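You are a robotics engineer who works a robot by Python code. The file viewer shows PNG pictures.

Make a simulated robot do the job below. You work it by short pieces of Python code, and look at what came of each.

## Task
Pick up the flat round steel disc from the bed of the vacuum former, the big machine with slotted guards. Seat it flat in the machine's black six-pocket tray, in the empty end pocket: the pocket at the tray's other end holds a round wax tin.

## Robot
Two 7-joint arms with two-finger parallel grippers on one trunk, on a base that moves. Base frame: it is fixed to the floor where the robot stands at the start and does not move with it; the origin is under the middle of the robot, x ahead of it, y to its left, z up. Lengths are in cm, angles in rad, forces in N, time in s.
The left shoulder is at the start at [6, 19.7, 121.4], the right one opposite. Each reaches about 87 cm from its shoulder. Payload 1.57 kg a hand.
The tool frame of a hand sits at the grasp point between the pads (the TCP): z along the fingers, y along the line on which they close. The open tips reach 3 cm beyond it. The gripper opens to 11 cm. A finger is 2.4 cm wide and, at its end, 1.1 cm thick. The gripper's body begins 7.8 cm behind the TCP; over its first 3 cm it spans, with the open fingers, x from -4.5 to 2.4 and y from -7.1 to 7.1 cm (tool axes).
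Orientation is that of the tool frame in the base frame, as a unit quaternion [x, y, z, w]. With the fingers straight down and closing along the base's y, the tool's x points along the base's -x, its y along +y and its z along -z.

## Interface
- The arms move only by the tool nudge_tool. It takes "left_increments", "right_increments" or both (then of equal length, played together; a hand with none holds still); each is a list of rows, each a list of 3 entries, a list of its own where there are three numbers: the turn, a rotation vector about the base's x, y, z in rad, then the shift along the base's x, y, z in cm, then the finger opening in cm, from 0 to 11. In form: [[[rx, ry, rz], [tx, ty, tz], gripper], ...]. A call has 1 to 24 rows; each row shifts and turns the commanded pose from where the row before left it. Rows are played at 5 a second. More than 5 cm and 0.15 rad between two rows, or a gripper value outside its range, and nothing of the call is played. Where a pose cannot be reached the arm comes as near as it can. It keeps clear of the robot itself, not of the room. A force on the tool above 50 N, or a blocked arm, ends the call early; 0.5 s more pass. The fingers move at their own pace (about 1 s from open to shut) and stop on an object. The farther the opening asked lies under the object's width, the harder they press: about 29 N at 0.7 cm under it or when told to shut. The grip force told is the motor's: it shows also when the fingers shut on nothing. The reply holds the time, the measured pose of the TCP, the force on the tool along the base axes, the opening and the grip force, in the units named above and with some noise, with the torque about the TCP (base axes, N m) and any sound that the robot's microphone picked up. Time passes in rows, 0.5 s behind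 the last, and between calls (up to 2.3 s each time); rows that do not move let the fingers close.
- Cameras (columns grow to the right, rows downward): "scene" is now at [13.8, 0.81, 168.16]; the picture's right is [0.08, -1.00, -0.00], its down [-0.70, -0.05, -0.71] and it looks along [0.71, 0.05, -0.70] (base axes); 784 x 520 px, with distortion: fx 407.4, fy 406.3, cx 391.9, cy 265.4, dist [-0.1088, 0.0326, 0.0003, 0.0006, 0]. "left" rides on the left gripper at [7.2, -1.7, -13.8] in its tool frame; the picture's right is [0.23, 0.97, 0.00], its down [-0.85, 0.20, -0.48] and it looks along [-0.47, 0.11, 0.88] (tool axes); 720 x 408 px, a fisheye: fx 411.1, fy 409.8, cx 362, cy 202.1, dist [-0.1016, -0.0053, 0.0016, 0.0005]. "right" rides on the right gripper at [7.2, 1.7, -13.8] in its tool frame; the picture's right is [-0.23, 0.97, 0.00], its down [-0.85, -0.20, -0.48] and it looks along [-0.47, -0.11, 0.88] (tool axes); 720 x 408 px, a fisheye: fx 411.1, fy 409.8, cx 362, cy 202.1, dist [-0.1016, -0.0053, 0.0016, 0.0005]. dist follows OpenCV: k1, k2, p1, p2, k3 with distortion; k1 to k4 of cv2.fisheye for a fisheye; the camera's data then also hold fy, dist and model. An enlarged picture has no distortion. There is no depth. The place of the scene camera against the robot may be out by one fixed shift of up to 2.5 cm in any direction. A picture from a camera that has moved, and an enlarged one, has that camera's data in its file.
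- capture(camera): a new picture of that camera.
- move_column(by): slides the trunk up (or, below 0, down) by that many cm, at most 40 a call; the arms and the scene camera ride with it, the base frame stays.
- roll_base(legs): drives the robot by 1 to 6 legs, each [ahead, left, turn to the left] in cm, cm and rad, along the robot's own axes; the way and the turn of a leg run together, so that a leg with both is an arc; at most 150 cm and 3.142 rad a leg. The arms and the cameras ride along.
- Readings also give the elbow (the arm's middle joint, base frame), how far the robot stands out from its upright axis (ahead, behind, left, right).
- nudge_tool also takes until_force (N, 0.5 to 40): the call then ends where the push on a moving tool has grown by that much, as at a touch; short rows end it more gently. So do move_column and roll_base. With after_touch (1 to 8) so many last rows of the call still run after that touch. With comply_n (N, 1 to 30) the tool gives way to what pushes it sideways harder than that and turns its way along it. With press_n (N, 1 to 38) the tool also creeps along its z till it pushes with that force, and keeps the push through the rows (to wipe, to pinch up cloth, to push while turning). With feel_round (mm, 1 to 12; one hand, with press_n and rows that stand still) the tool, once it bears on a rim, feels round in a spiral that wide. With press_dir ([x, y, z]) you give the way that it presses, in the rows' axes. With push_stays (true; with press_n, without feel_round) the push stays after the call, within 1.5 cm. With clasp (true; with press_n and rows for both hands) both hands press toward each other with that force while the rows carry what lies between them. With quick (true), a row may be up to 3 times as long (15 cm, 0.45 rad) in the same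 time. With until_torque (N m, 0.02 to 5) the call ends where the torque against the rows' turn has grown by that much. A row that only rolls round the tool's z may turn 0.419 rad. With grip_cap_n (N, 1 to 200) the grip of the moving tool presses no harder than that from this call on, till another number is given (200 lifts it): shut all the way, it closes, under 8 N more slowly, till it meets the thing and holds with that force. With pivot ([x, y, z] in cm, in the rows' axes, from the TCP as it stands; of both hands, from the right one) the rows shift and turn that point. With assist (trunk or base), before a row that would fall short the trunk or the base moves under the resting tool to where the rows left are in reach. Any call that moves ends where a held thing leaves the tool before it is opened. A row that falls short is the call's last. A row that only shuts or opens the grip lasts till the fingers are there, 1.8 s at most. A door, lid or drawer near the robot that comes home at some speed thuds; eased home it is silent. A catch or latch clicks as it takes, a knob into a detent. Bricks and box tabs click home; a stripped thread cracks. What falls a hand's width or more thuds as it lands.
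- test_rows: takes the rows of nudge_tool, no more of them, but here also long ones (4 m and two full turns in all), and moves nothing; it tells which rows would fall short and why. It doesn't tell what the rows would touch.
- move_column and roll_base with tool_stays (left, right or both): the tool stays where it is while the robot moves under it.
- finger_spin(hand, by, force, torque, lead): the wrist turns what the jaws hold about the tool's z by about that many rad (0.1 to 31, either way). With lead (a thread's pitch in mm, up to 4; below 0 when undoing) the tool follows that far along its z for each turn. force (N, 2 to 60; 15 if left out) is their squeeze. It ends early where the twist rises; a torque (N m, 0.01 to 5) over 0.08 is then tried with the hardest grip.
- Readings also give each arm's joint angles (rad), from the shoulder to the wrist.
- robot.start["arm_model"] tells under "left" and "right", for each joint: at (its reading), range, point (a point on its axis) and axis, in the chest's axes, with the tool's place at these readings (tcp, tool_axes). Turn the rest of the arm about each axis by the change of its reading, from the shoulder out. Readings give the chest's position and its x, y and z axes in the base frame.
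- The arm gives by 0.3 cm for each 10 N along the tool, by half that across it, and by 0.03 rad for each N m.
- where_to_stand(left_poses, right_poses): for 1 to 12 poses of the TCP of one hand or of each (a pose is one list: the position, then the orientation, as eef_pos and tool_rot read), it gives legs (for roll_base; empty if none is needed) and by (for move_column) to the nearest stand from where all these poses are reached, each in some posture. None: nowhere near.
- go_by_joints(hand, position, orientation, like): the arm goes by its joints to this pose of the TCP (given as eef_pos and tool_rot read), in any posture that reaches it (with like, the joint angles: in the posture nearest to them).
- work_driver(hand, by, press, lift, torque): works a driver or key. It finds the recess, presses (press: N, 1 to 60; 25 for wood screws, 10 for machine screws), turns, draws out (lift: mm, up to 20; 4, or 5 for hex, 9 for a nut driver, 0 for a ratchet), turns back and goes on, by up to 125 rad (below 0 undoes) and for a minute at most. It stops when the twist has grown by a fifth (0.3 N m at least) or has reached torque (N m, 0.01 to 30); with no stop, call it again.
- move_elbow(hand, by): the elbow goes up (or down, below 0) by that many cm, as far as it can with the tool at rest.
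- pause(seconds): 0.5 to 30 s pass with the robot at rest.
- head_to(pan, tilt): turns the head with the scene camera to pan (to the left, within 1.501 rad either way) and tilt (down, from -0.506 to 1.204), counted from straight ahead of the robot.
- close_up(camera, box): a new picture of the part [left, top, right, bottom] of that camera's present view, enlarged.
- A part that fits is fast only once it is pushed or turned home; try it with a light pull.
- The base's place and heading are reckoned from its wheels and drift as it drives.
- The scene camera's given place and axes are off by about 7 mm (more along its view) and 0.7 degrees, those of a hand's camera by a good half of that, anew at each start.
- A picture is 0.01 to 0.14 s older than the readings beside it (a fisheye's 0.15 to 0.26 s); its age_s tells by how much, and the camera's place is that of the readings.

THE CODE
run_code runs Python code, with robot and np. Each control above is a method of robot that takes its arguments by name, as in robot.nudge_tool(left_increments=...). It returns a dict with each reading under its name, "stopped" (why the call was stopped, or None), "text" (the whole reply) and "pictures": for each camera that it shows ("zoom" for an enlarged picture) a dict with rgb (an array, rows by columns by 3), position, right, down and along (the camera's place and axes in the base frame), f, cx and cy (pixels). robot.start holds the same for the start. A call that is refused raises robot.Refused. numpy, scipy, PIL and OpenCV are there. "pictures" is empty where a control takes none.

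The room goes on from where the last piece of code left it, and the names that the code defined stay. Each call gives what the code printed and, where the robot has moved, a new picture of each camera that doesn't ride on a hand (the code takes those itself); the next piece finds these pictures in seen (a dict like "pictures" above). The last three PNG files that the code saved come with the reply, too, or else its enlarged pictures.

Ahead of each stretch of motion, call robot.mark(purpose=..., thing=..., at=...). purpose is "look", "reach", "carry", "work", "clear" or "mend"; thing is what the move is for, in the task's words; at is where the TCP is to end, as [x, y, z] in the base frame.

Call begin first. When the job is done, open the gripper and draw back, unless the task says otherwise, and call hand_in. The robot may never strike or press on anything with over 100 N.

Request:
begin()

```text
The code runs in /workdir/runs/start0.
time: 0.0
left_eef_pos: [49.31, 18.73, 113.38]
left_tool_rot: [0.0, 1.0, 0.0, -0.001]
left_contact_force: [-0.7, 0.3, -0.5]
left_ft_torque: [0.0, 0.03, -0.01]
left_gripper_width: 11.03
left_finger_force: 0.0
left_joint angles: [0.056, 0.36, 0.096, 1.703, -0.038, 1.08, 0.052]
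left_elbow: [20.47, 20.0, 149.17]
right_eef_pos: [33.94, -16.9, 114.7]
right_tool_rot: [0.0, 1.0, 0.0, -0.001]
right_contact_force: [-0.1, 0.0, 1.2]
right_ft_torque: [0.01, 0.01, -0.02]
right_gripper_width: 11.0
right_finger_force: 0.0
right_joint angles: [-0.003, -0.113, 0.089, 2.248, 0.01, 1.007, 0.086]
right_elbow: [6.07, -19.15, 152.5]
trunk travel left (down, up): [-70.9, 28.1]
robot x, y, heading: [-0.27, -0.13, -0.003]
stands out: [53.9, 28.9, 26.8, 26.5]
chest position: [0.28, -0.08, 121.36]
chest axes: [[1.0, 0.0, -0.0017], [0.0, 1.0, -0.0001], [0.0017, 0.0001, 1.0]]
head pan, tilt: [0.077, 0.777]
at 0 s; pictures: scene
```

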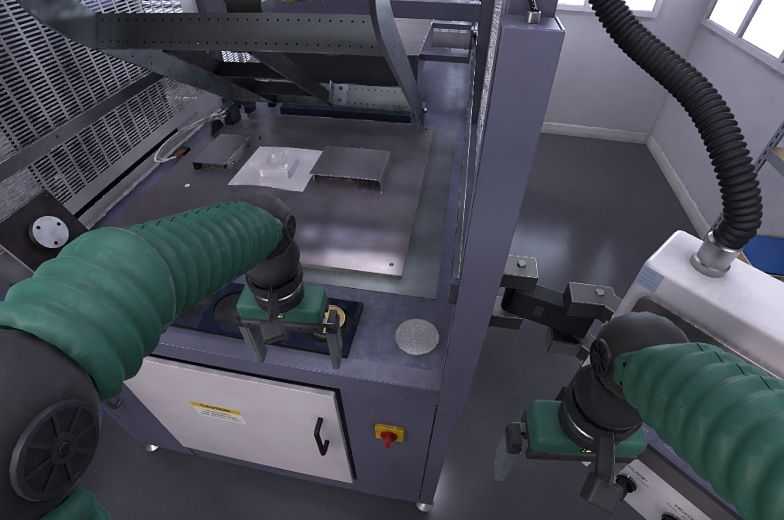

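```python
from PIL import Image
import json
print(robot.start.keys())
for k,v in robot.start['pictures']['scene'].items():
    if k!='rgb': print(k,v)
print(robot.start['arm_model'])
L=robot.capture(camera='left'); R=robot.capture(camera='right')
print(L['text'])
for n,r in (('left',L),('right',R)):
    p=r['pictures'][n]
    print({k:v for k,v in p.items() if k!='rgb'})
    Image.fromarray(p['rgb']).resize((1440,816)).save(n+'.png')
z=robot.close_up(camera='scene',box=[150,240,470,400])
Image.fromarray(z['pictures']['zoom']['rgb']).save('z.png')
print({k:v for k,v in z['pictures']['zoom'].items() if k!='rgb'}, z['pictures']['zoom']['rgb'].shape)
```

```text
dict_keys(['stopped', 'text', 'time', 'left_eef_pos', 'left_tool_rot', 'left_contact_force', 'left_ft_torque', 'left_gripper_width', 'left_finger_force', 'left_joint angles', 'left_elbow', 'right_eef_pos', 'right_tool_rot', 'right_contact_force', 'right_ft_torque', 'right_gripper_width', 'right_finger_force', 'right_joint angles', 'right_elbow', 'trunk travel left (down, up)', 'robot x, y, heading', 'stands out', 'chest position', 'chest axes', 'head pan, tilt', 'pictures', 'arm_model'])
position [ 13.8    0.81 168.16]
right [ 7.590e-02 -9.971e-01 -1.000e-04]
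down [-0.6997 -0.0532 -0.7125]
along [ 0.7104  0.0541 -0.7017]
f 407.4
cx 391.9
cy 265.4
fy 406.3
dist [-0.1088  0.0326  0.0003  0.0006  0.    ]
model radial
age_s 0.092
{'left': {'at': [0.05585, 0.35989, 0.09669, 1.70292, -0.03857, 1.07984, 0.05288], 'range': [[-2.25147, 2.25147], [-0.31416, 2.70526], [-2.56563, 2.56563], [0.03491, 2.56563], [-2.86234, 2.86234], [-2.00713, 2.00713], [-3.00197, 3.00197]], 'point': [[5.81, 19.71, -9.89], [5.79, 19.71, 0.11], [9.06, 19.89, 8.84], [19.99, 20.16, 27.96], [30.39, 19.75, 26.44], [48.94, 18.77, 16.57], [48.96, 18.77, 9.57]], 'axis': [[-0.0017, -0.0001, 1.0], [-0.0558, 0.9984, 0.0], [-0.3501, -0.0196, -0.9365], [0.0348, 0.9988, -0.0339], [-0.8818, 0.0466, 0.4693], [0.0529, 0.9986, 0.0002], [-0.0024, 0.0, 1.0]], 'slides': [False, False, False, False, False, False, False], 'tcp': [49.0, 18.77, -7.73], 'tool_axes': [[-1.0, 0.0001, -0.0024], [0.0001, 1.0, 0.0], [0.0024, 0.0, -1.0]]}, 'right': {'at': [-0.00401, -0.11414, 0.08884, 2.24746, 0.01117, 1.00705, 0.08622], 'range': [[-2.25147, 2.25147], [-0.31416, 2.70526], [-2.56563, 2.56563], [0.03491, 2.56563], [-2.86234, 2.86234], [-2.00713, 2.00713], [-3.00197, 3.00197]], 'point': [[5.81, -19.73, -9.9], [5.79, -19.73, 0.1], [4.72, -19.73, 9.36], [5.71, -19.41, 31.37], [15.94, -18.49, 29.1], [33.69, -16.97, 17.9], [33.7, -16.97, 10.9]], 'axis': [[0.0017, 0.0001, -1.0], [-0.004, 1.0, 0.0001], [-0.1156, -0.0005, 0.9933], [-0.0921, 0.9957, -0.0102], [0.8435, 0.0725, -0.5323], [-0.0862, 0.9963, -0.0008], [0.0025, -0.0006, -1.0]], 'slides': [False, False, False, False, False, False, False], 'tcp': [33.75, -16.98, -6.4], 'tool_axes': [[-1.0, -0.0001, -0.0025], [-0.0001, 1.0, -0.0006], [0.0025, -0.0006, -1.0]]}}
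taken
{'position': array([ 42.35,  17.17, 127.28]), 'right': array([-0.2281,  0.9737, -0.0011]), 'down': array([0.8548, 0.2008, 0.4786]), 'along': array([ 0.4662,  0.1083, -0.878 ]), 'f': 411.1, 'cx': 362.0, 'cy': 202.1, 'fy': 409.8, 'dist': array([-0.1016, -0.0053,  0.0016,  0.0005]), 'model': 'fisheye', 'age_s': 0.169}
{'position': array([ 26.9 , -15.11, 128.5 ]), 'right': array([ 0.2268,  0.974 , -0.0014]), 'down': array([ 0.8562, -0.1987,  0.477 ]), 'along': array([ 0.4642, -0.1094, -0.8789]), 'f': 411.1, 'cx': 362.0, 'cy': 202.1, 'fy': 409.8, 'dist': array([-0.1016, -0.0053,  0.0016,  0.0005]), 'model': 'fisheye', 'age_s': 0.235}
{'position': array([ 13.8 ,   0.81, 168.16]), 'right': array([ 7.590e-02, -9.971e-01, -1.000e-04]), 'down': array([-0.6997, -0.0532, -0.7125]), 'along': array([ 0.7104,  0.0541, -0.7017]), 'f': 958.2, 'cx': 597.5, 'cy': 124.9, 'age_s': 0.092} (521, 784, 3)
at 0 s; pictures: left.png, right.png, z.png
```

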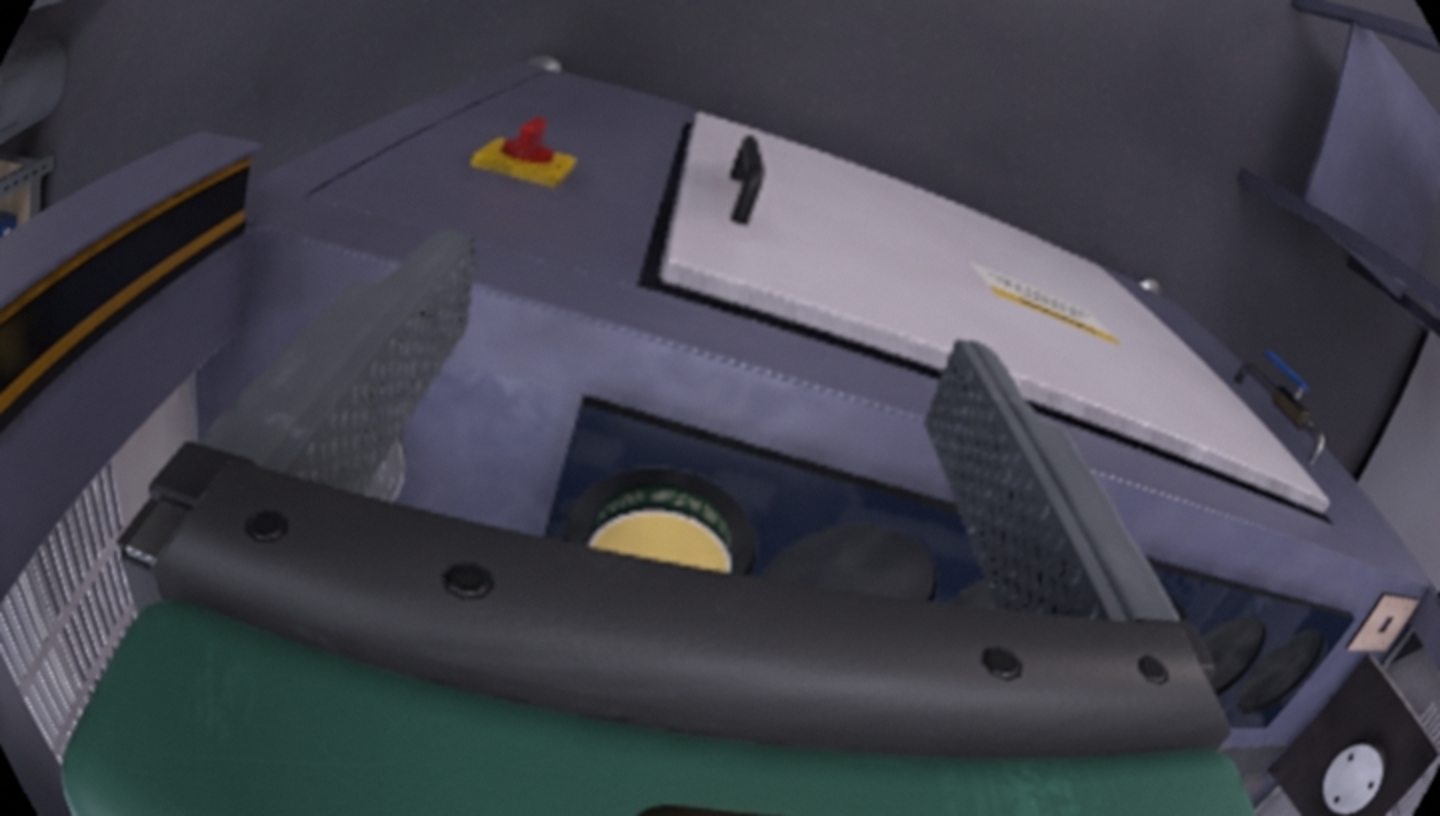

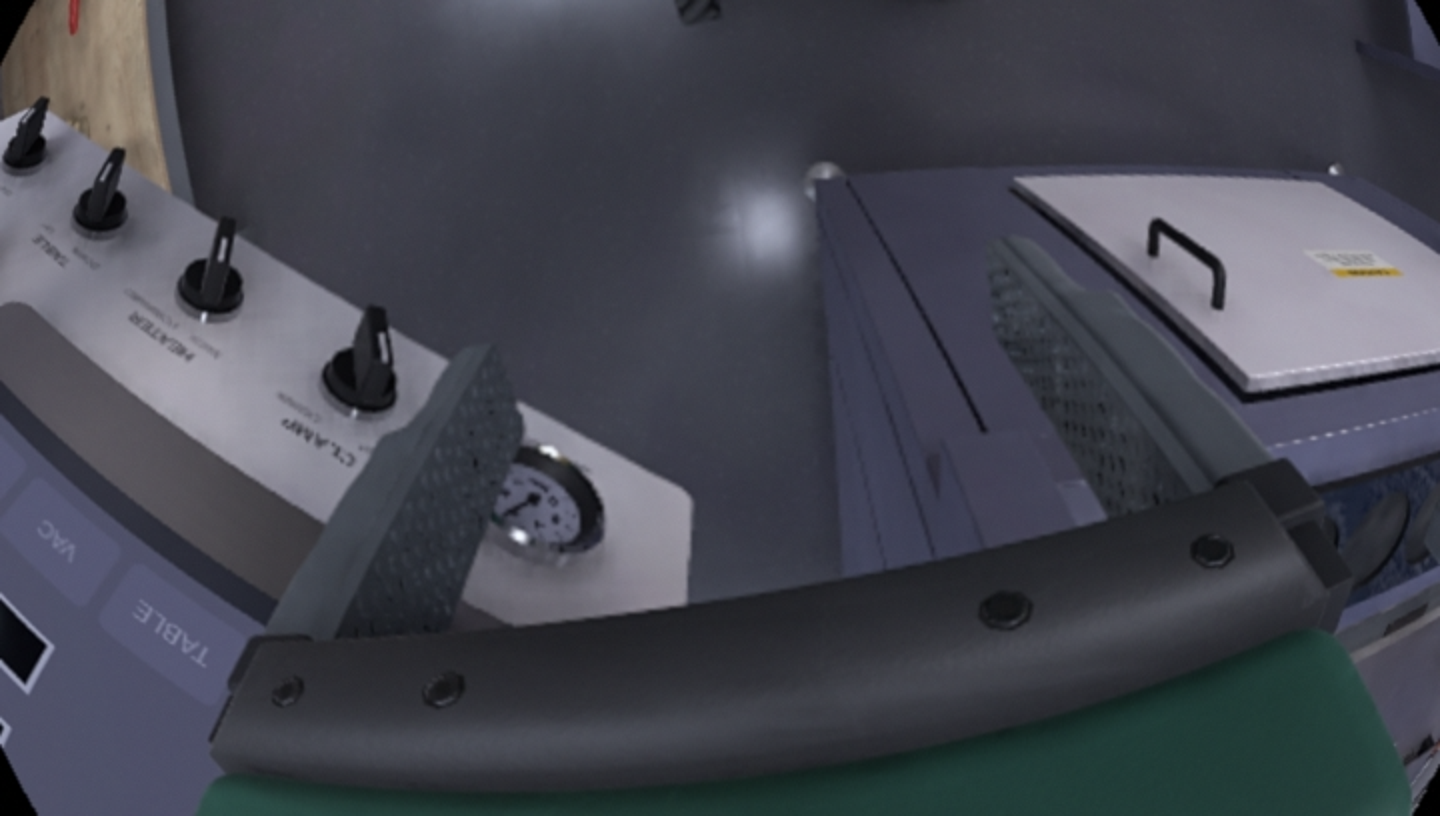

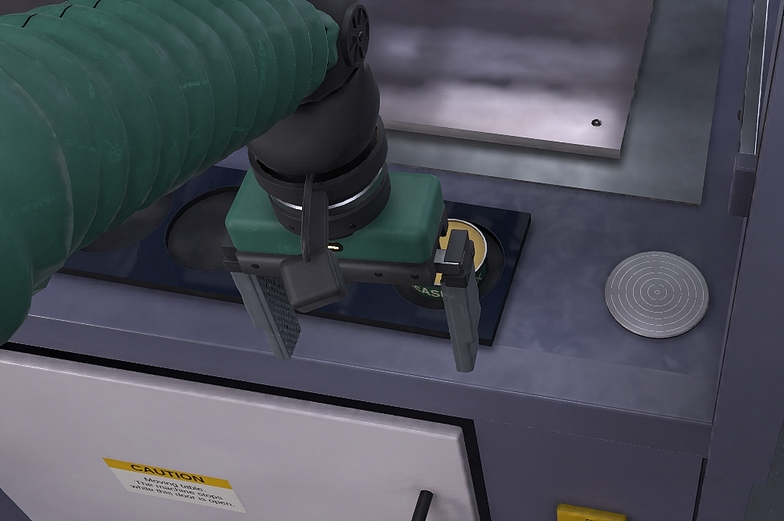

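```python
import cv2
from scipy.spatial.transform import Rotation as Rot
def ray(p,u,v):
    K=np.array([[p['f'],0,p['cx']],[0,p.get('fy',p['f']),p['cy']],[0,0,1.]])
    pt=np.array([[[u,v]]],float)
    if p.get('model')=='fisheye':
        x,y=cv2.fisheye.undistortPoints(pt,K,np.array(p['dist'],float))[0,0]
    elif p.get('model')=='radial':
        x,y=cv2.undistortPointsIter(pt,K,np.array(p['dist'],float),None,None,(3,100,1e-9))[0,0]
    else:
        x,y=(u-p['cx'])/p['f'],(v-p['cy'])/p['f']
    d=x*np.array(p['right'])+y*np.array(p['down'])+np.array(p['along'])
    return np.array(p['position'],float),d/np.linalg.norm(d)
def onz(p,u,v,z):
    o,d=ray(p,u,v); return o+d*(z-o[2])/d[2]
def tri(*rs):
    A=np.zeros((3,3));b=np.zeros(3)
    for o,d in rs:
        M=np.eye(3)-np.outer(d,d);A+=M;b+=M@o
    X=np.linalg.solve(A,b)
    return X,[np.linalg.norm(np.cross(X-o,d)) for o,d in rs]
def proj(p,X):
    X=np.atleast_2d(X)-np.array(p['position'])
    c=np.stack([X@np.array(p['right']),X@np.array(p['down']),X@np.array(p['along'])],1)
    K=np.array([[p['f'],0,p['cx']],[0,p.get('fy',p['f']),p['cy']],[0,0,1.]])
    if p.get('model')=='fisheye':
        return cv2.fisheye.projectPoints(c[None],np.zeros(3),np.zeros(3),K,np.array(p['dist'],float))[0].reshape(-1,2)
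    d=np.array(p['dist'],float) if p.get('model')=='radial' else np.zeros(5)
    return cv2.projectPoints(c,np.zeros(3),np.zeros(3),K,d)[0].reshape(-1,2)
def zoom(cam,box,name):
    p=robot.close_up(camera=cam,box=box)['pictures']['zoom']
    Image.fromarray(p['rgb']).save(name+'.png'); return p
S0=robot.start['pictures']['scene']; L0=L['pictures']['left']; R0=R['pictures']['right']; Z0=z['pictures']['zoom']
Zd=zoom('scene',[320,280,460,373],'zd')
Zl=zoom('left',[150,150,400,292],'zl')
Zl2=zoom('left',[540,255,720,400],'zl2')
```

```text
at 0 s; pictures: zd.png, zl.png, zl2.png
```

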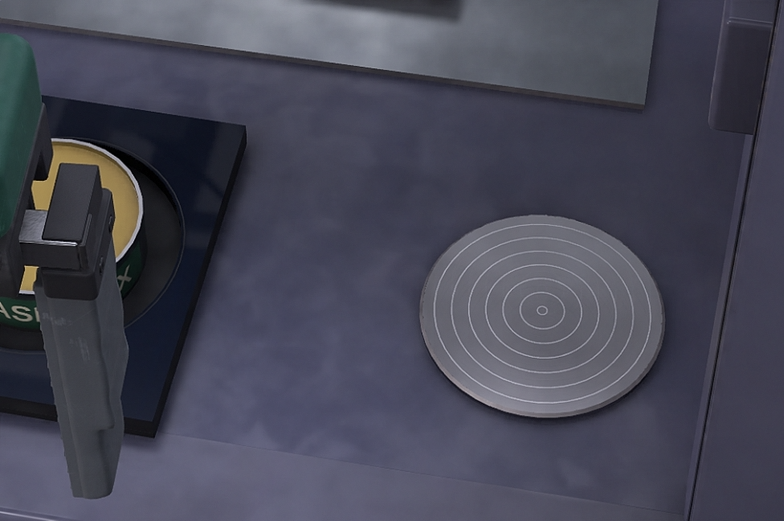

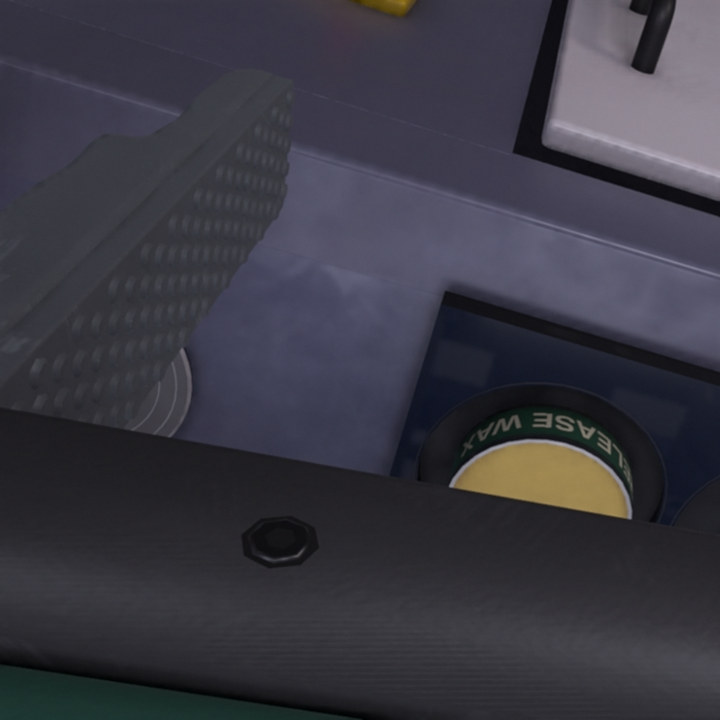

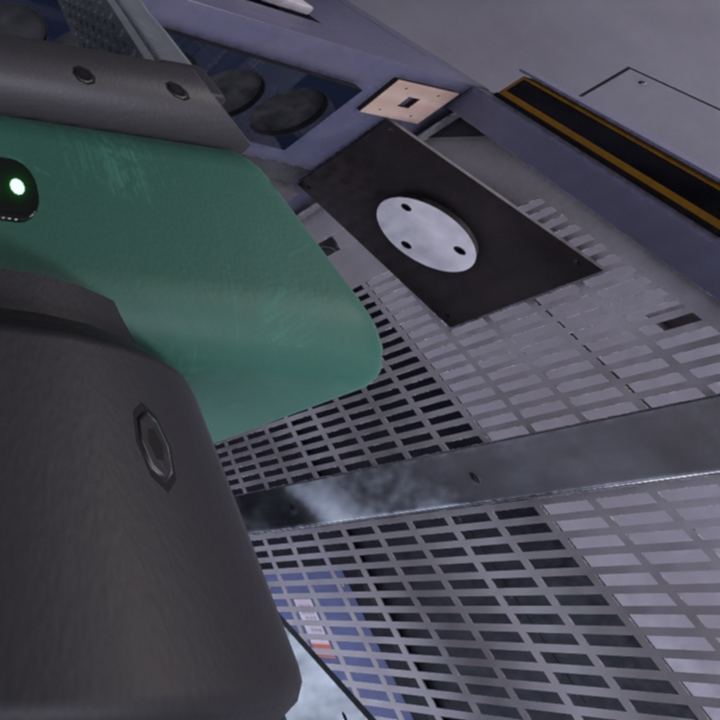

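```python
print('tray corner bottom',tri(ray(Zd,155,437),ray(Zl,446,291)))
print('tray corner top',tri(ray(Zd,153,423),ray(Zl,443,305)))
Za=zoom('scene',[300,335,430,422],'za')
Zb=zoom('left',[260,170,380,290],'zb')
Zc=zoom('left',[590,285,710,405],'zc')
```

```text
tray corner bottom (array([63.46799878, 14.62816559, 89.10266449]), [np.float64(0.2670007503368844), np.float64(0.26700075033688914)])
tray corner top (array([63.60768959, 14.66310328, 89.97895713]), [np.float64(0.3033169549901169), np.float64(0.3033169549901053)])
at 0 s; pictures: za.png, zb.png, zc.png
```

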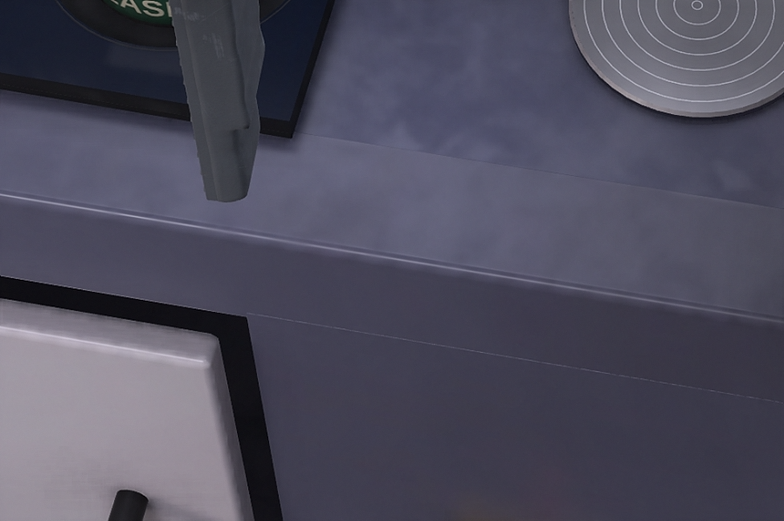

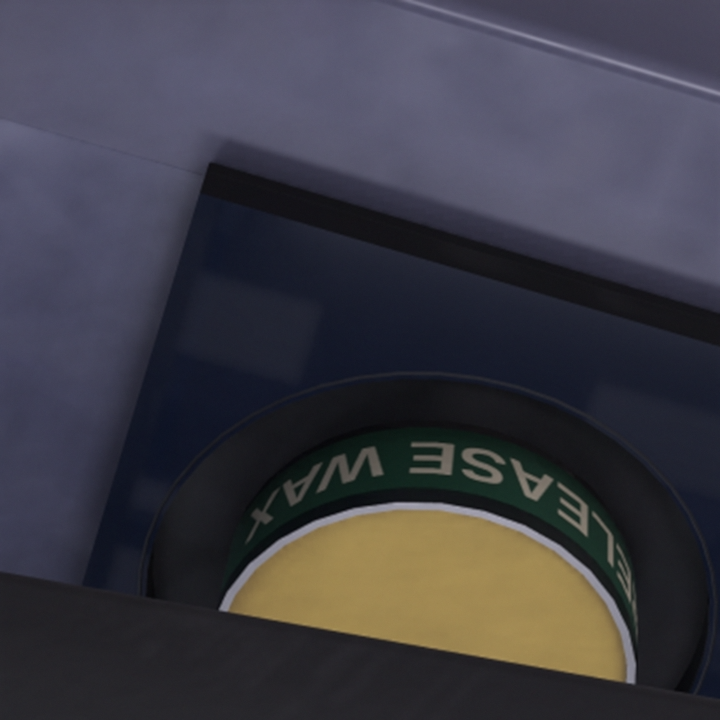

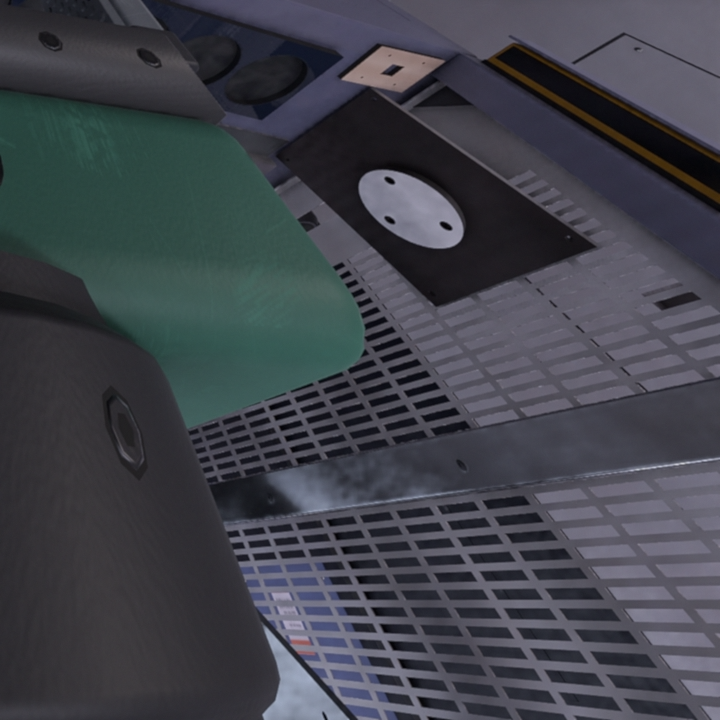

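```python
Ra=zoom('right',[570,100,720,250],'ra')
La=zoom('left',[300,50,420,170],'la')
Lb=zoom('left',[470,100,590,220],'lb')
```

```text
at 0 s; pictures: ra.png, la.png, lb.png
```

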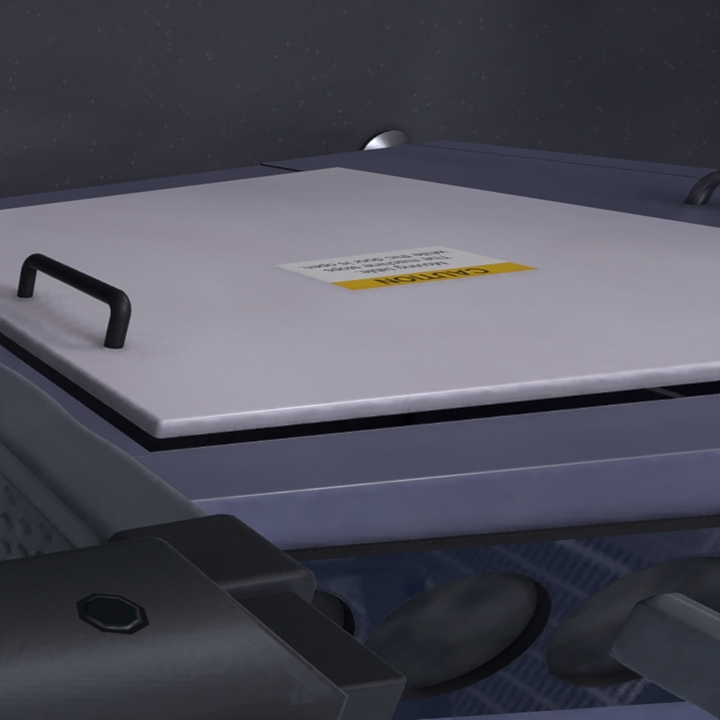

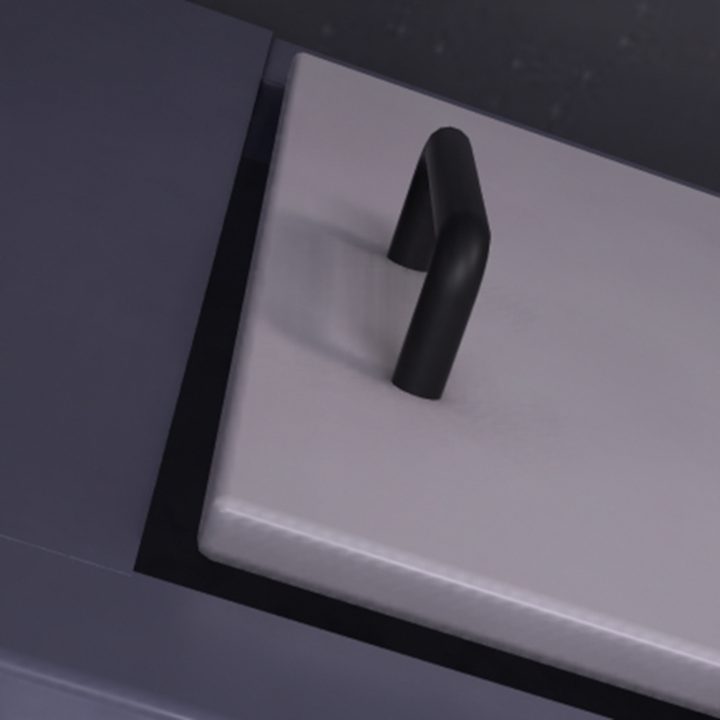

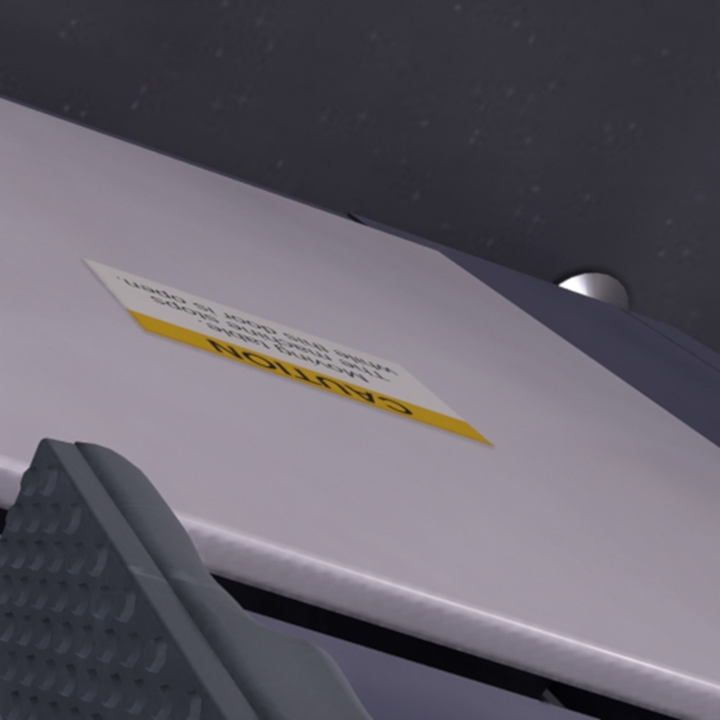

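```python
Sa=zoom('scene',[180,370,360,490],'sa')
Rb=zoom('right',[400,70,570,260],'rb')
Rc=zoom('right',[620,190,720,310],'rc')
```

```text
at 0 s; pictures: sa.png, rb.png, rc.png
```

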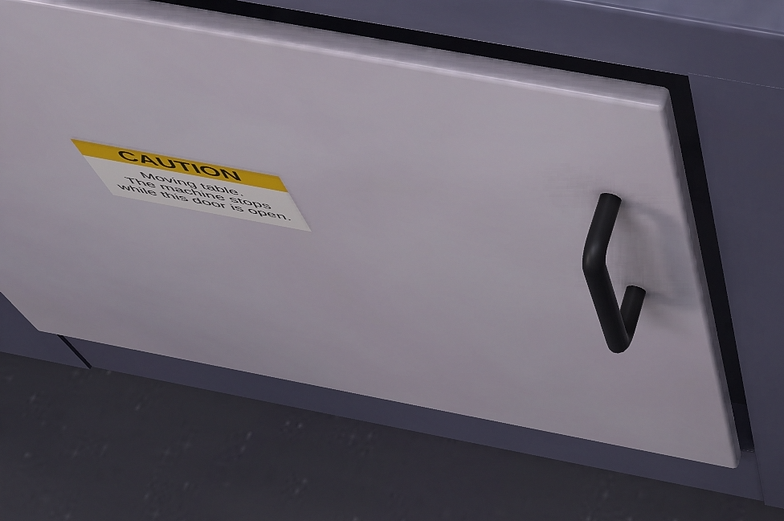

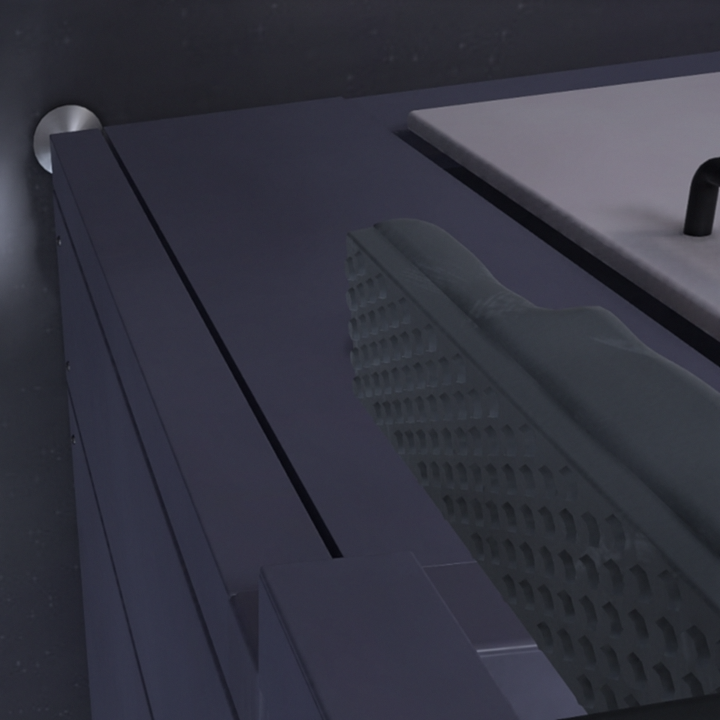

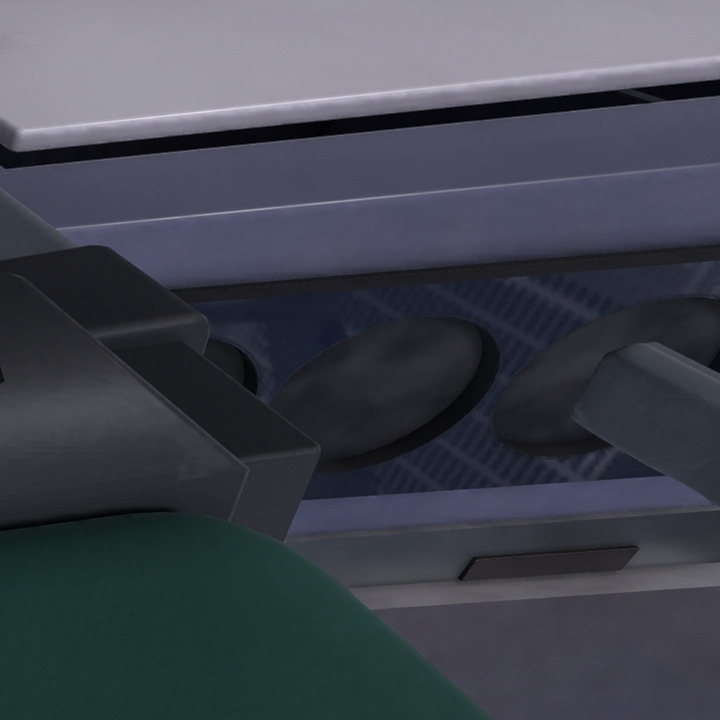

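```python
F={'opening':[(Sa,688,75),(La,134,570),(Ra,152,451)],
 'labTL':[(Sa,71,139),(Lb,494,446),(Ra,539,268)],
 'labTR':[(Sa,280,176),(Lb,146,331),(Ra,352,290)],
 'labBR':[(Sa,311,231),(Lb,82,259),(Ra,273,266)],
 'doorBL':[(Sa,38,331),(Lb,440,252),(Ra,342,168)],
 'doorBR':[(Sa,736,466),(La,299,53),(Rb,412,112)]}
for k,f in F.items():
    rs=[ray(*a) for a in f]
    X,e=tri(*rs[1:]); X2,e2=tri(*rs); X3,e3=tri(*rs[:2])
    o,d=rs[0]; off=(X-o)-((X-o)@d)*d
    print(k,X.round(2),np.round(e,2),X2.round(2),np.round(e2,2),X3.round(2),'scene off',off.round(2))
for zz in (88,89,90,91):
    print(zz)
    print(' disc',onz(Zd,542,310,zz+.6).round(2), np.linalg.norm(onz(Zd,420,310,zz+.6)-onz(Zd,664,314,zz+.6)))
    print(' tray fr',onz(Zd,153,423,zz+1).round(2),onz(Zb,201,193,zz+1).round(2),' back r',onz(Zd,245,125,zz+1).round(2),' fl',onz(Zc,342,56,zz+1).round(2))
    print(' p6',onz(Zc,266,80,zz+1).round(2),'p2',onz(Rc,385,392,zz+1).round(2),'post',onz(Zd,688,515,zz).round(2),onz(Z0,712,425,zz).round(2))
```

```text
opening [58.03 16.2  86.12] [0.22 0.22] [57.74 16.02 86.09] [0.58 0.49 0.19] [59.33 16.2  82.55] scene off [0.67 0.41 0.43]
labTL [59.75 57.02 68.92] [0.18 0.18] [60.33 59.31 66.65] [0.82 0.77 0.48] [63.2  64.31 58.46] scene off [ 1.21 -1.31 -0.21]
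labTR [58.81 43.77 67.94] [0.17 0.17] [58.87 44.59 66.84] [0.75 0.57 0.34] [61.57 48.03 58.82] scene off [ 1.08 -0.64  0.2 ]
labBR [58.84 43.74 60.03] [0.17 0.17] [58.85 44.59 58.74] [0.87 0.62 0.41] [61.54 48.03 49.83] scene off [ 1.28 -0.63  0.26]
doorBL [61.03 74.11 31.37] [0.21 0.21] [61.59 77.4  27.21] [1.18 0.95 0.74] [64.83 84.88 13.65] scene off [ 1.96 -1.39 -0.11]
doorBR [56.33 17.44 27.37] [0.41 0.41] [56.02 17.37 26.15] [1.19 0.86 0.62] [58.02 17.65 16.27] scene off [1.66 0.62 0.55]
88
 disc [70.97 -0.83 88.6 ] 10.447859949644188
 tray fr [63.87 14.87 89.  ] [64.49 14.45 89.  ]  back r [79.94 13.11 89.  ]  fl [72.1  89.15 89.  ]
 p6 [79.26 81.91 89.  ] p2 [75.94 36.98 89.  ] post [61.89 -6.99 88.  ] [57.16 -6.27 88.  ]
89
 disc [70.25 -0.81 89.6 ] 10.316539437456603
 tray fr [63.24 14.69 90.  ] [63.91 14.52 90.  ]  back r [79.11 12.96 90.  ]  fl [71.32 87.27 90.  ]
 p6 [78.29 80.22 90.  ] p2 [74.7  35.66 90.  ] post [61.29 -6.89 89.  ] [56.62 -6.18 89.  ]
90
 disc [69.53 -0.78 90.6 ] 10.185218925269021
 tray fr [62.61 14.51 91.  ] [63.33 14.59 91.  ]  back r [78.27 12.8  91.  ]  fl [70.55 85.39 91.  ]
 p6 [77.33 78.52 91.  ] p2 [73.46 34.34 91.  ] post [60.69 -6.79 90.  ] [56.08 -6.1  90.  ]
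91
 disc [68.81 -0.76 91.6 ] 10.053898413081436
 tray fr [61.98 14.33 92.  ] [62.75 14.66 92.  ]  back r [77.43 12.65 92.  ]  fl [69.77 83.51 92.  ]
 p6 [76.37 76.83 92.  ] p2 [72.21 33.02 92.  ] post [60.09 -6.69 91.  ] [55.54 -6.01 91.  ]
at 0 s; pictures: none, as the robot has not moved
```

```python
Sb=zoom('scene',[400,180,700,380],'sb')
Sc=zoom('scene',[330,0,630,200],'sc')
Lc=zoom('left',[0,40,200,240],'lc')
```

```text
at 0 s; pictures: sb.png, sc.png, lc.png
```

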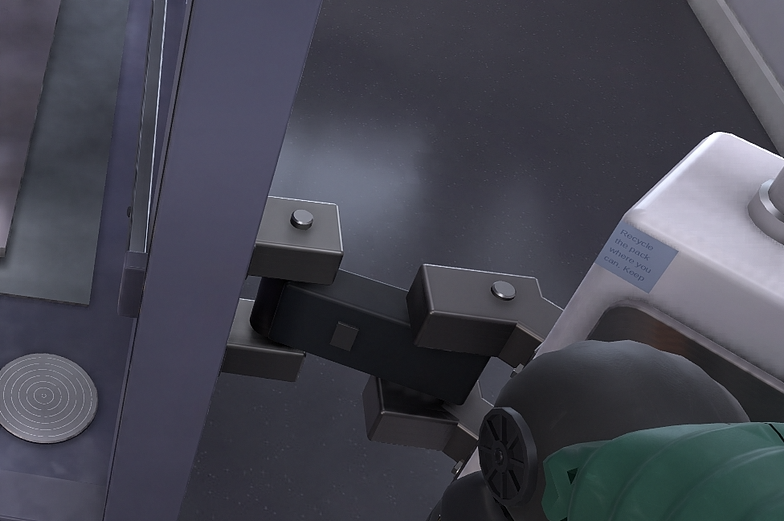

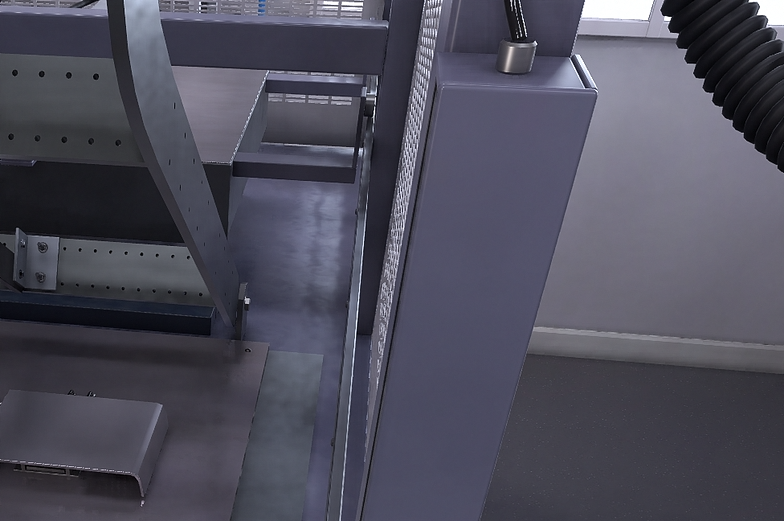

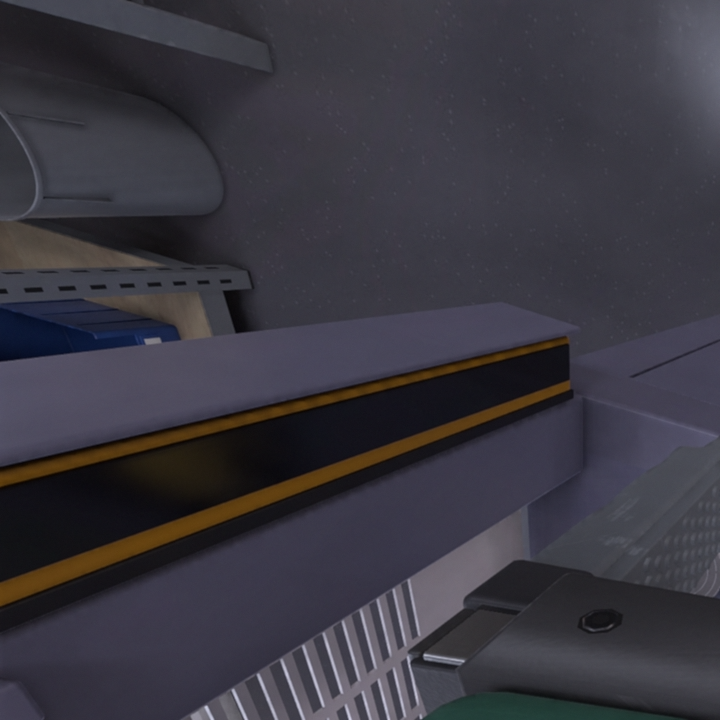

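```python
robot.mark(purpose='look',thing='empty end pocket of the black tray and the floor beside the machine',at=[49.3,18.7,113.4])
r=robot.head_to(pan=0.7,tilt=0.6)
print(r['text'])
```

```text
time: 1.4
left_eef_pos: [49.32, 18.74, 113.37]
left_tool_rot: [0.0, 1.0, 0.0, -0.001]
left_contact_force: [0.2, -0.7, -0.1]
left_ft_torque: [0.0, -0.01, 0.0]
left_gripper_width: 11.03
left_finger_force: 0.1
left_joint angles: [0.056, 0.361, 0.096, 1.702, -0.038, 1.08, 0.052]
left_elbow: [20.31, 20.1, 149.27]
right_eef_pos: [33.96, -16.9, 114.67]
right_tool_rot: [0.0, 1.0, 0.0, -0.001]
right_contact_force: [0.5, -0.2, 0.1]
right_ft_torque: [0.0, 0.04, 0.02]
right_gripper_width: 11.0
right_finger_force: 0.1
right_joint angles: [-0.003, -0.112, 0.089, 2.246, 0.01, 1.007, 0.086]
right_elbow: [6.07, -19.15, 152.5]
trunk travel left (down, up): [-70.9, 28.1]
robot x, y, heading: [-0.27, -0.13, -0.003]
stands out: [53.9, 28.9, 26.8, 26.5]
chest position: [0.28, -0.08, 121.36]
chest axes: [[1.0, 0.0, -0.0017], [0.0, 1.0, -0.0001], [0.0017, 0.0001, 1.0]]
head pan, tilt: [0.7, 0.602]
at 1 s; pictures: scene
```

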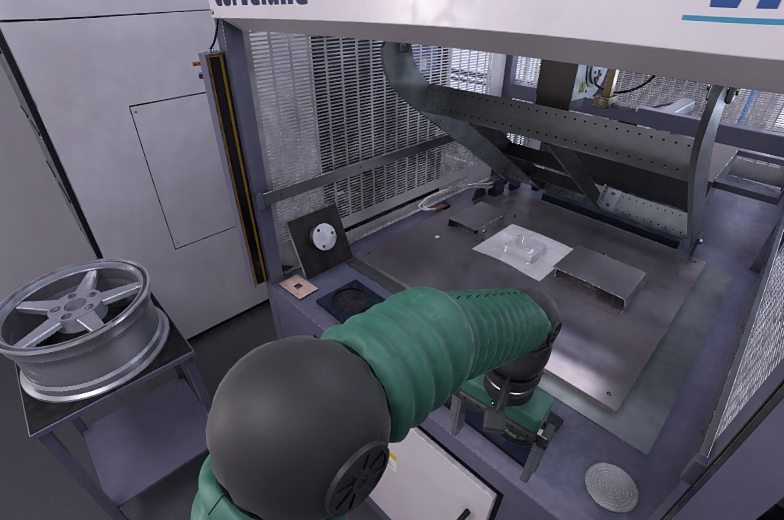

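```python
S1=seen['scene']; print({k:v for k,v in S1.items() if k!='rgb'})
Sp=zoom('scene',[265,245,395,332],'sp')
Sd=zoom('scene',[545,433,675,520],'sd')
Se=zoom('scene',[430,400,610,520],'se')
```

```text
{'position': array([ 12.15,   7.47, 170.09]), 'right': array([ 0.6439, -0.7651, -0.001 ]), 'down': array([-0.4348, -0.3648, -0.8233]), 'along': array([ 0.6296,  0.5306, -0.5676]), 'f': 407.4, 'cx': 391.9, 'cy': 265.4, 'fy': 406.3, 'dist': array([-0.1088,  0.0326,  0.0003,  0.0006,  0.    ]), 'model': 'radial', 'age_s': 0.079}
at 1 s; pictures: sp.png, sd.png, se.png
```

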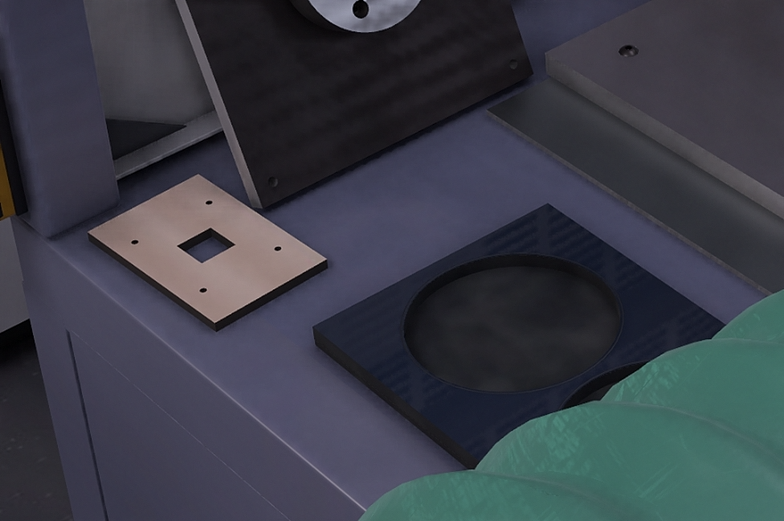

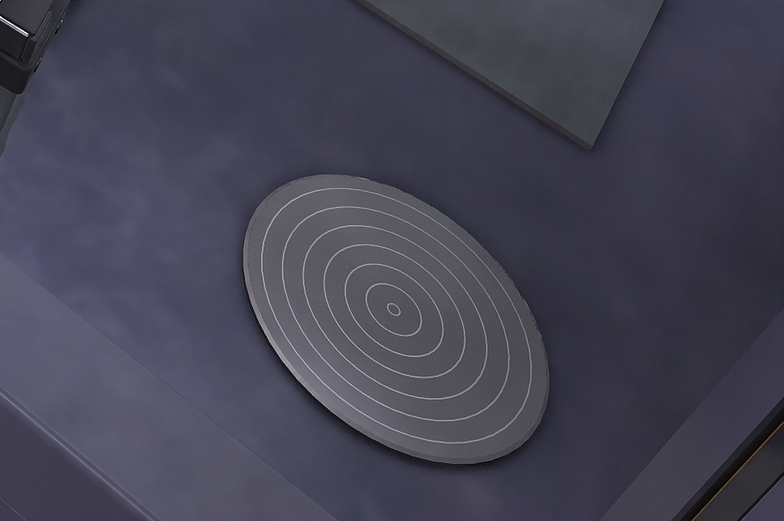

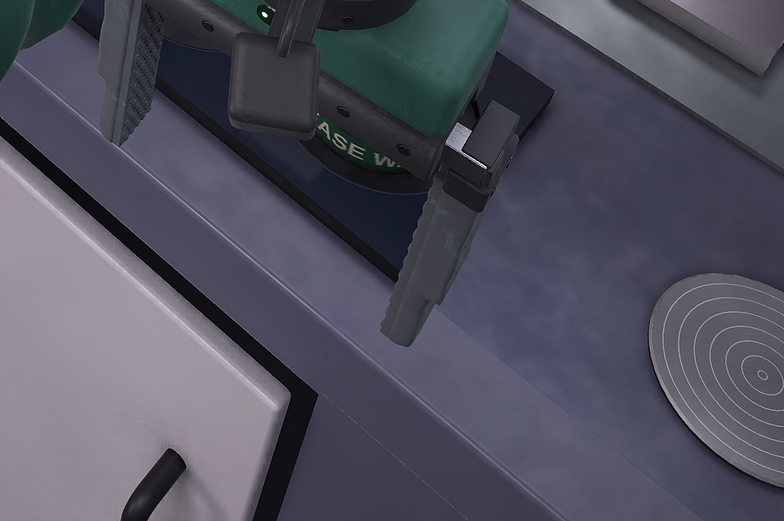

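```python
from scipy.optimize import least_squares
for p in (S0,Z0,Zd,Za,Sa,Sb,Sc,S1,Sp,Sd,Se): p['cam']='S'
for p in (L0,Zl,Zl2,Zb,Zc,La,Lb,Lc): p['cam']='L'
for p in (R0,Ra,Rb,Rc): p['cam']='R'
F['opening'].append((Se,318,394))
F.update({'disc':[(Zd,542,310),(Sd,393.5,309.5)],
 'trayFR':[(Zd,153,423),(Zb,201,193)],
 'trayBR':[(Zd,245,125),(Se,554,91)],
 'trayFL':[(Sp,313,327),(Zc,342,56)],
 'sq1':[(Sp,203,290),(Zc,381,48)],
 'plA':[(Sp,216,321),(Zc,377,43)],
 'plB':[(Sp,88,232),(Zc,446,60)],
 'plC':[(Sp,327,260),(Zc,340,77)],
 'mat':[(Zd,645,105),(Sd,592,147)],
 'scr1':[(Se,403,149),(L0,133,262.5),(Z0,414,278)],
 'scr2':[(Se,344,111),(Zl,280,541),(Z0,378,274)],
 'scr3':[(Se,208,26),(L0,500.5,331),(Z0,255,268)],
})
F.pop('sq1')
def axes(p): return np.stack([p['right'],p['down'],p['along']],1)
base={'S':None,'L':L0,'R':R0}
for p in (S0,Z0,Zd,Za,Sa,Sb,Sc): p['A']=axes(S0)
for p in (S1,Sp,Sd,Se): p['A']=axes(S1)
for p in (L0,Zl,Zl2,Zb,Zc,La,Lb,Lc): p['A']=axes(L0)
for p in (R0,Ra,Rb,Rc): p['A']=axes(R0)
def cray(p,od,c):
    o,d=od; i={'S':0,'L':6,'R':12}[p['cam']]; A=p['A']
    o=o+A@c[i:i+3]+(c[18:21] if p['cam']=='S' else 0)
    return o,Rot.from_rotvec(A@c[i+3:i+6]).apply(d)
sig=np.array([.5,.5,.8,.009,.009,.009]+[.25,.25,.4,.005,.005,.005]*2+[1.2]*3)
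def BA(F,extra=None):
    keys=list(F); rs={k:[(a[0],ray(*a)) for a in F[k]] for k in keys}
    x0=np.concatenate([np.zeros(21)]+[tri(*[r for _,r in rs[k]])[0] for k in keys])
    def res(x):
        c=x[:21]; P=dict(zip(keys,x[21:].reshape(-1,3))); out=[c/sig]
        for k in keys:
            for p,od in rs[k]:
                o,d=cray(p,od,c); v=P[k]-o
                s=0.003 if p.get('model') else 0.001
                out.append(np.cross(v/np.linalg.norm(v),d)/s)
        if extra: out.append(np.array(extra(P,c)))
        return np.concatenate(out)
    s=least_squares(res,x0); C=np.linalg.inv(s.jac.T@s.jac); sd=np.sqrt(np.diag(C))
    print('cost',s.cost,'c',s.x[:21].round(3))
    P=dict(zip(keys,s.x[21:].reshape(-1,3)))
    for k,e in zip(keys,sd[21:].reshape(-1,3)): print(k,P[k].round(2),e.round(2))
    return s.x[:21],P
def ex(P,c):
    return [(P['trayFR'][2]-P['trayBR'][2])/.05,(P['trayFR'][2]-P['trayFL'][2])/.1,(P['plA'][2]-P['plB'][2])/.05,(P['plA'][2]-P['plC'][2])/.05,(P['trayFR'][2]-P['disc'][2]-.6)/.4,(P['trayFR'][2]-P['plA'][2]-.5)/.4,
     (P['scr2'][2]-P['scr3'][2])/.1,(P['scr2'][0]-P['scr3'][0])/.1,((P['scr2'][1]+P['scr3'][1])/2-18.73)/.1,(P['labTL'][2]-P['labTR'][2])/.1,(P['doorBL'][2]-P['doorBR'][2])/.5,*((P['labTR'][:2]-P['labBR'][:2])/.1)]
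c,P=BA(F,ex)
def conz(p,u,v,z):
    o,d=cray(p,ray(p,u,v),c); return o+d*(z-o[2])/d[2]
```

```text
cost 237.49506069987407 c [-1.650e-01 -2.320e-01  1.982e+00 -1.100e-02 -2.000e-03 -6.000e-03
  2.390e-01 -2.290e-01 -4.430e-01  6.000e-03 -1.100e-02  4.000e-03
 -1.810e-01  2.790e-01  2.230e-01  1.000e-03 -1.100e-02 -9.000e-03
  2.144e+00  1.040e-01 -2.274e+00]
opening [58.05 15.68 85.24] [0.32 0.13 0.49]
labTL [60.36 58.21 65.95] [0.43 0.54 0.82]
labTR [59.04 43.9  65.93] [0.41 0.37 0.82]
labBR [59.05 43.9  57.67] [0.41 0.37 0.9 ]
doorBL [61.73 76.37 25.7 ] [0.54 0.85 1.45]
doorBR [56.02 16.43 25.67] [0.44 0.21 1.35]
disc [69.68 -0.19 90.38] [0.57 0.24 0.69]
trayFR [62.75 14.2  91.13] [0.41 0.13 0.58]
trayBR [77.48 12.74 91.12] [0.58 0.18 0.58]
trayFL [69.96 83.66 91.16] [0.56 0.87 0.58]
plA [67.32 87.74 90.62] [0.54 0.92 0.59]
plB [67.77 98.88 90.63] [0.57 1.07 0.59]
plC [74.18 87.61 90.63] [0.62 0.93 0.59]
mat [82.39 -4.43 88.4 ] [1.56 0.35 1.75]
scr1 [ 47.22  13.73 121.99] [0.26 0.1  0.32]
scr2 [ 47.54  15.91 121.65] [0.27 0.1  0.32]
scr3 [ 47.33  21.57 121.8 ] [0.27 0.11 0.32]
at 1 s; pictures: none, as the robot has not moved
```

```python
def resid(F,P,c):
    for k in F:
        s=''
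        for a in F[k]:
            o,d=cray(a[0],ray(*a),c); v=P[k]-o
            s+=' %s %.1f'%(a[0]['cam'],1000*np.linalg.norm(np.cross(v/np.linalg.norm(v),d)))
        print(k,s)
resid(F,P,c); print(np.round(ex(P,c),1))
Sg=zoom('scene',[440,395,570,482],'sg'); Sg['cam']='S'; Sg['A']=axes(S1)
Lg=zoom('left',[650,285,715,335],'lg'); Lg['cam']='L'; Lg['A']=axes(L0)
Lh=zoom('left',[470,270,590,390],'lh'); Lh['cam']='L'; Lh['A']=axes(L0)
```

```text
opening  S 2.8 L 0.6 R 0.8 S 1.3
labTL  S 1.0 L 0.4 R 0.4
labTR  S 1.7 L 1.4 R 0.6
labBR  S 0.5 L 0.5 R 0.6
doorBL  S 2.6 L 1.8 R 1.3
doorBR  S 1.6 L 1.0 R 0.3
disc  S 0.9 S 0.9
trayFR  S 0.5 L 0.3
trayBR  S 1.3 S 1.3
trayFL  S 0.8 L 0.7
plA  S 1.8 L 1.8
plB  S 1.0 L 1.1
plC  S 0.6 L 0.5
mat  S 0.6 S 0.7
scr1  S 5.6 L 2.0 S 4.3
scr2  S 3.4 L 0.4 S 5.4
scr3  S 10.6 L 3.6 S 13.3
[ 0.1 -0.3 -0.3 -0.1  0.4  0.  -1.5  2.1  0.1  0.2  0.1 -0.1  0. ]
at 1 s; pictures: sg.png, lg.png, lh.png
```

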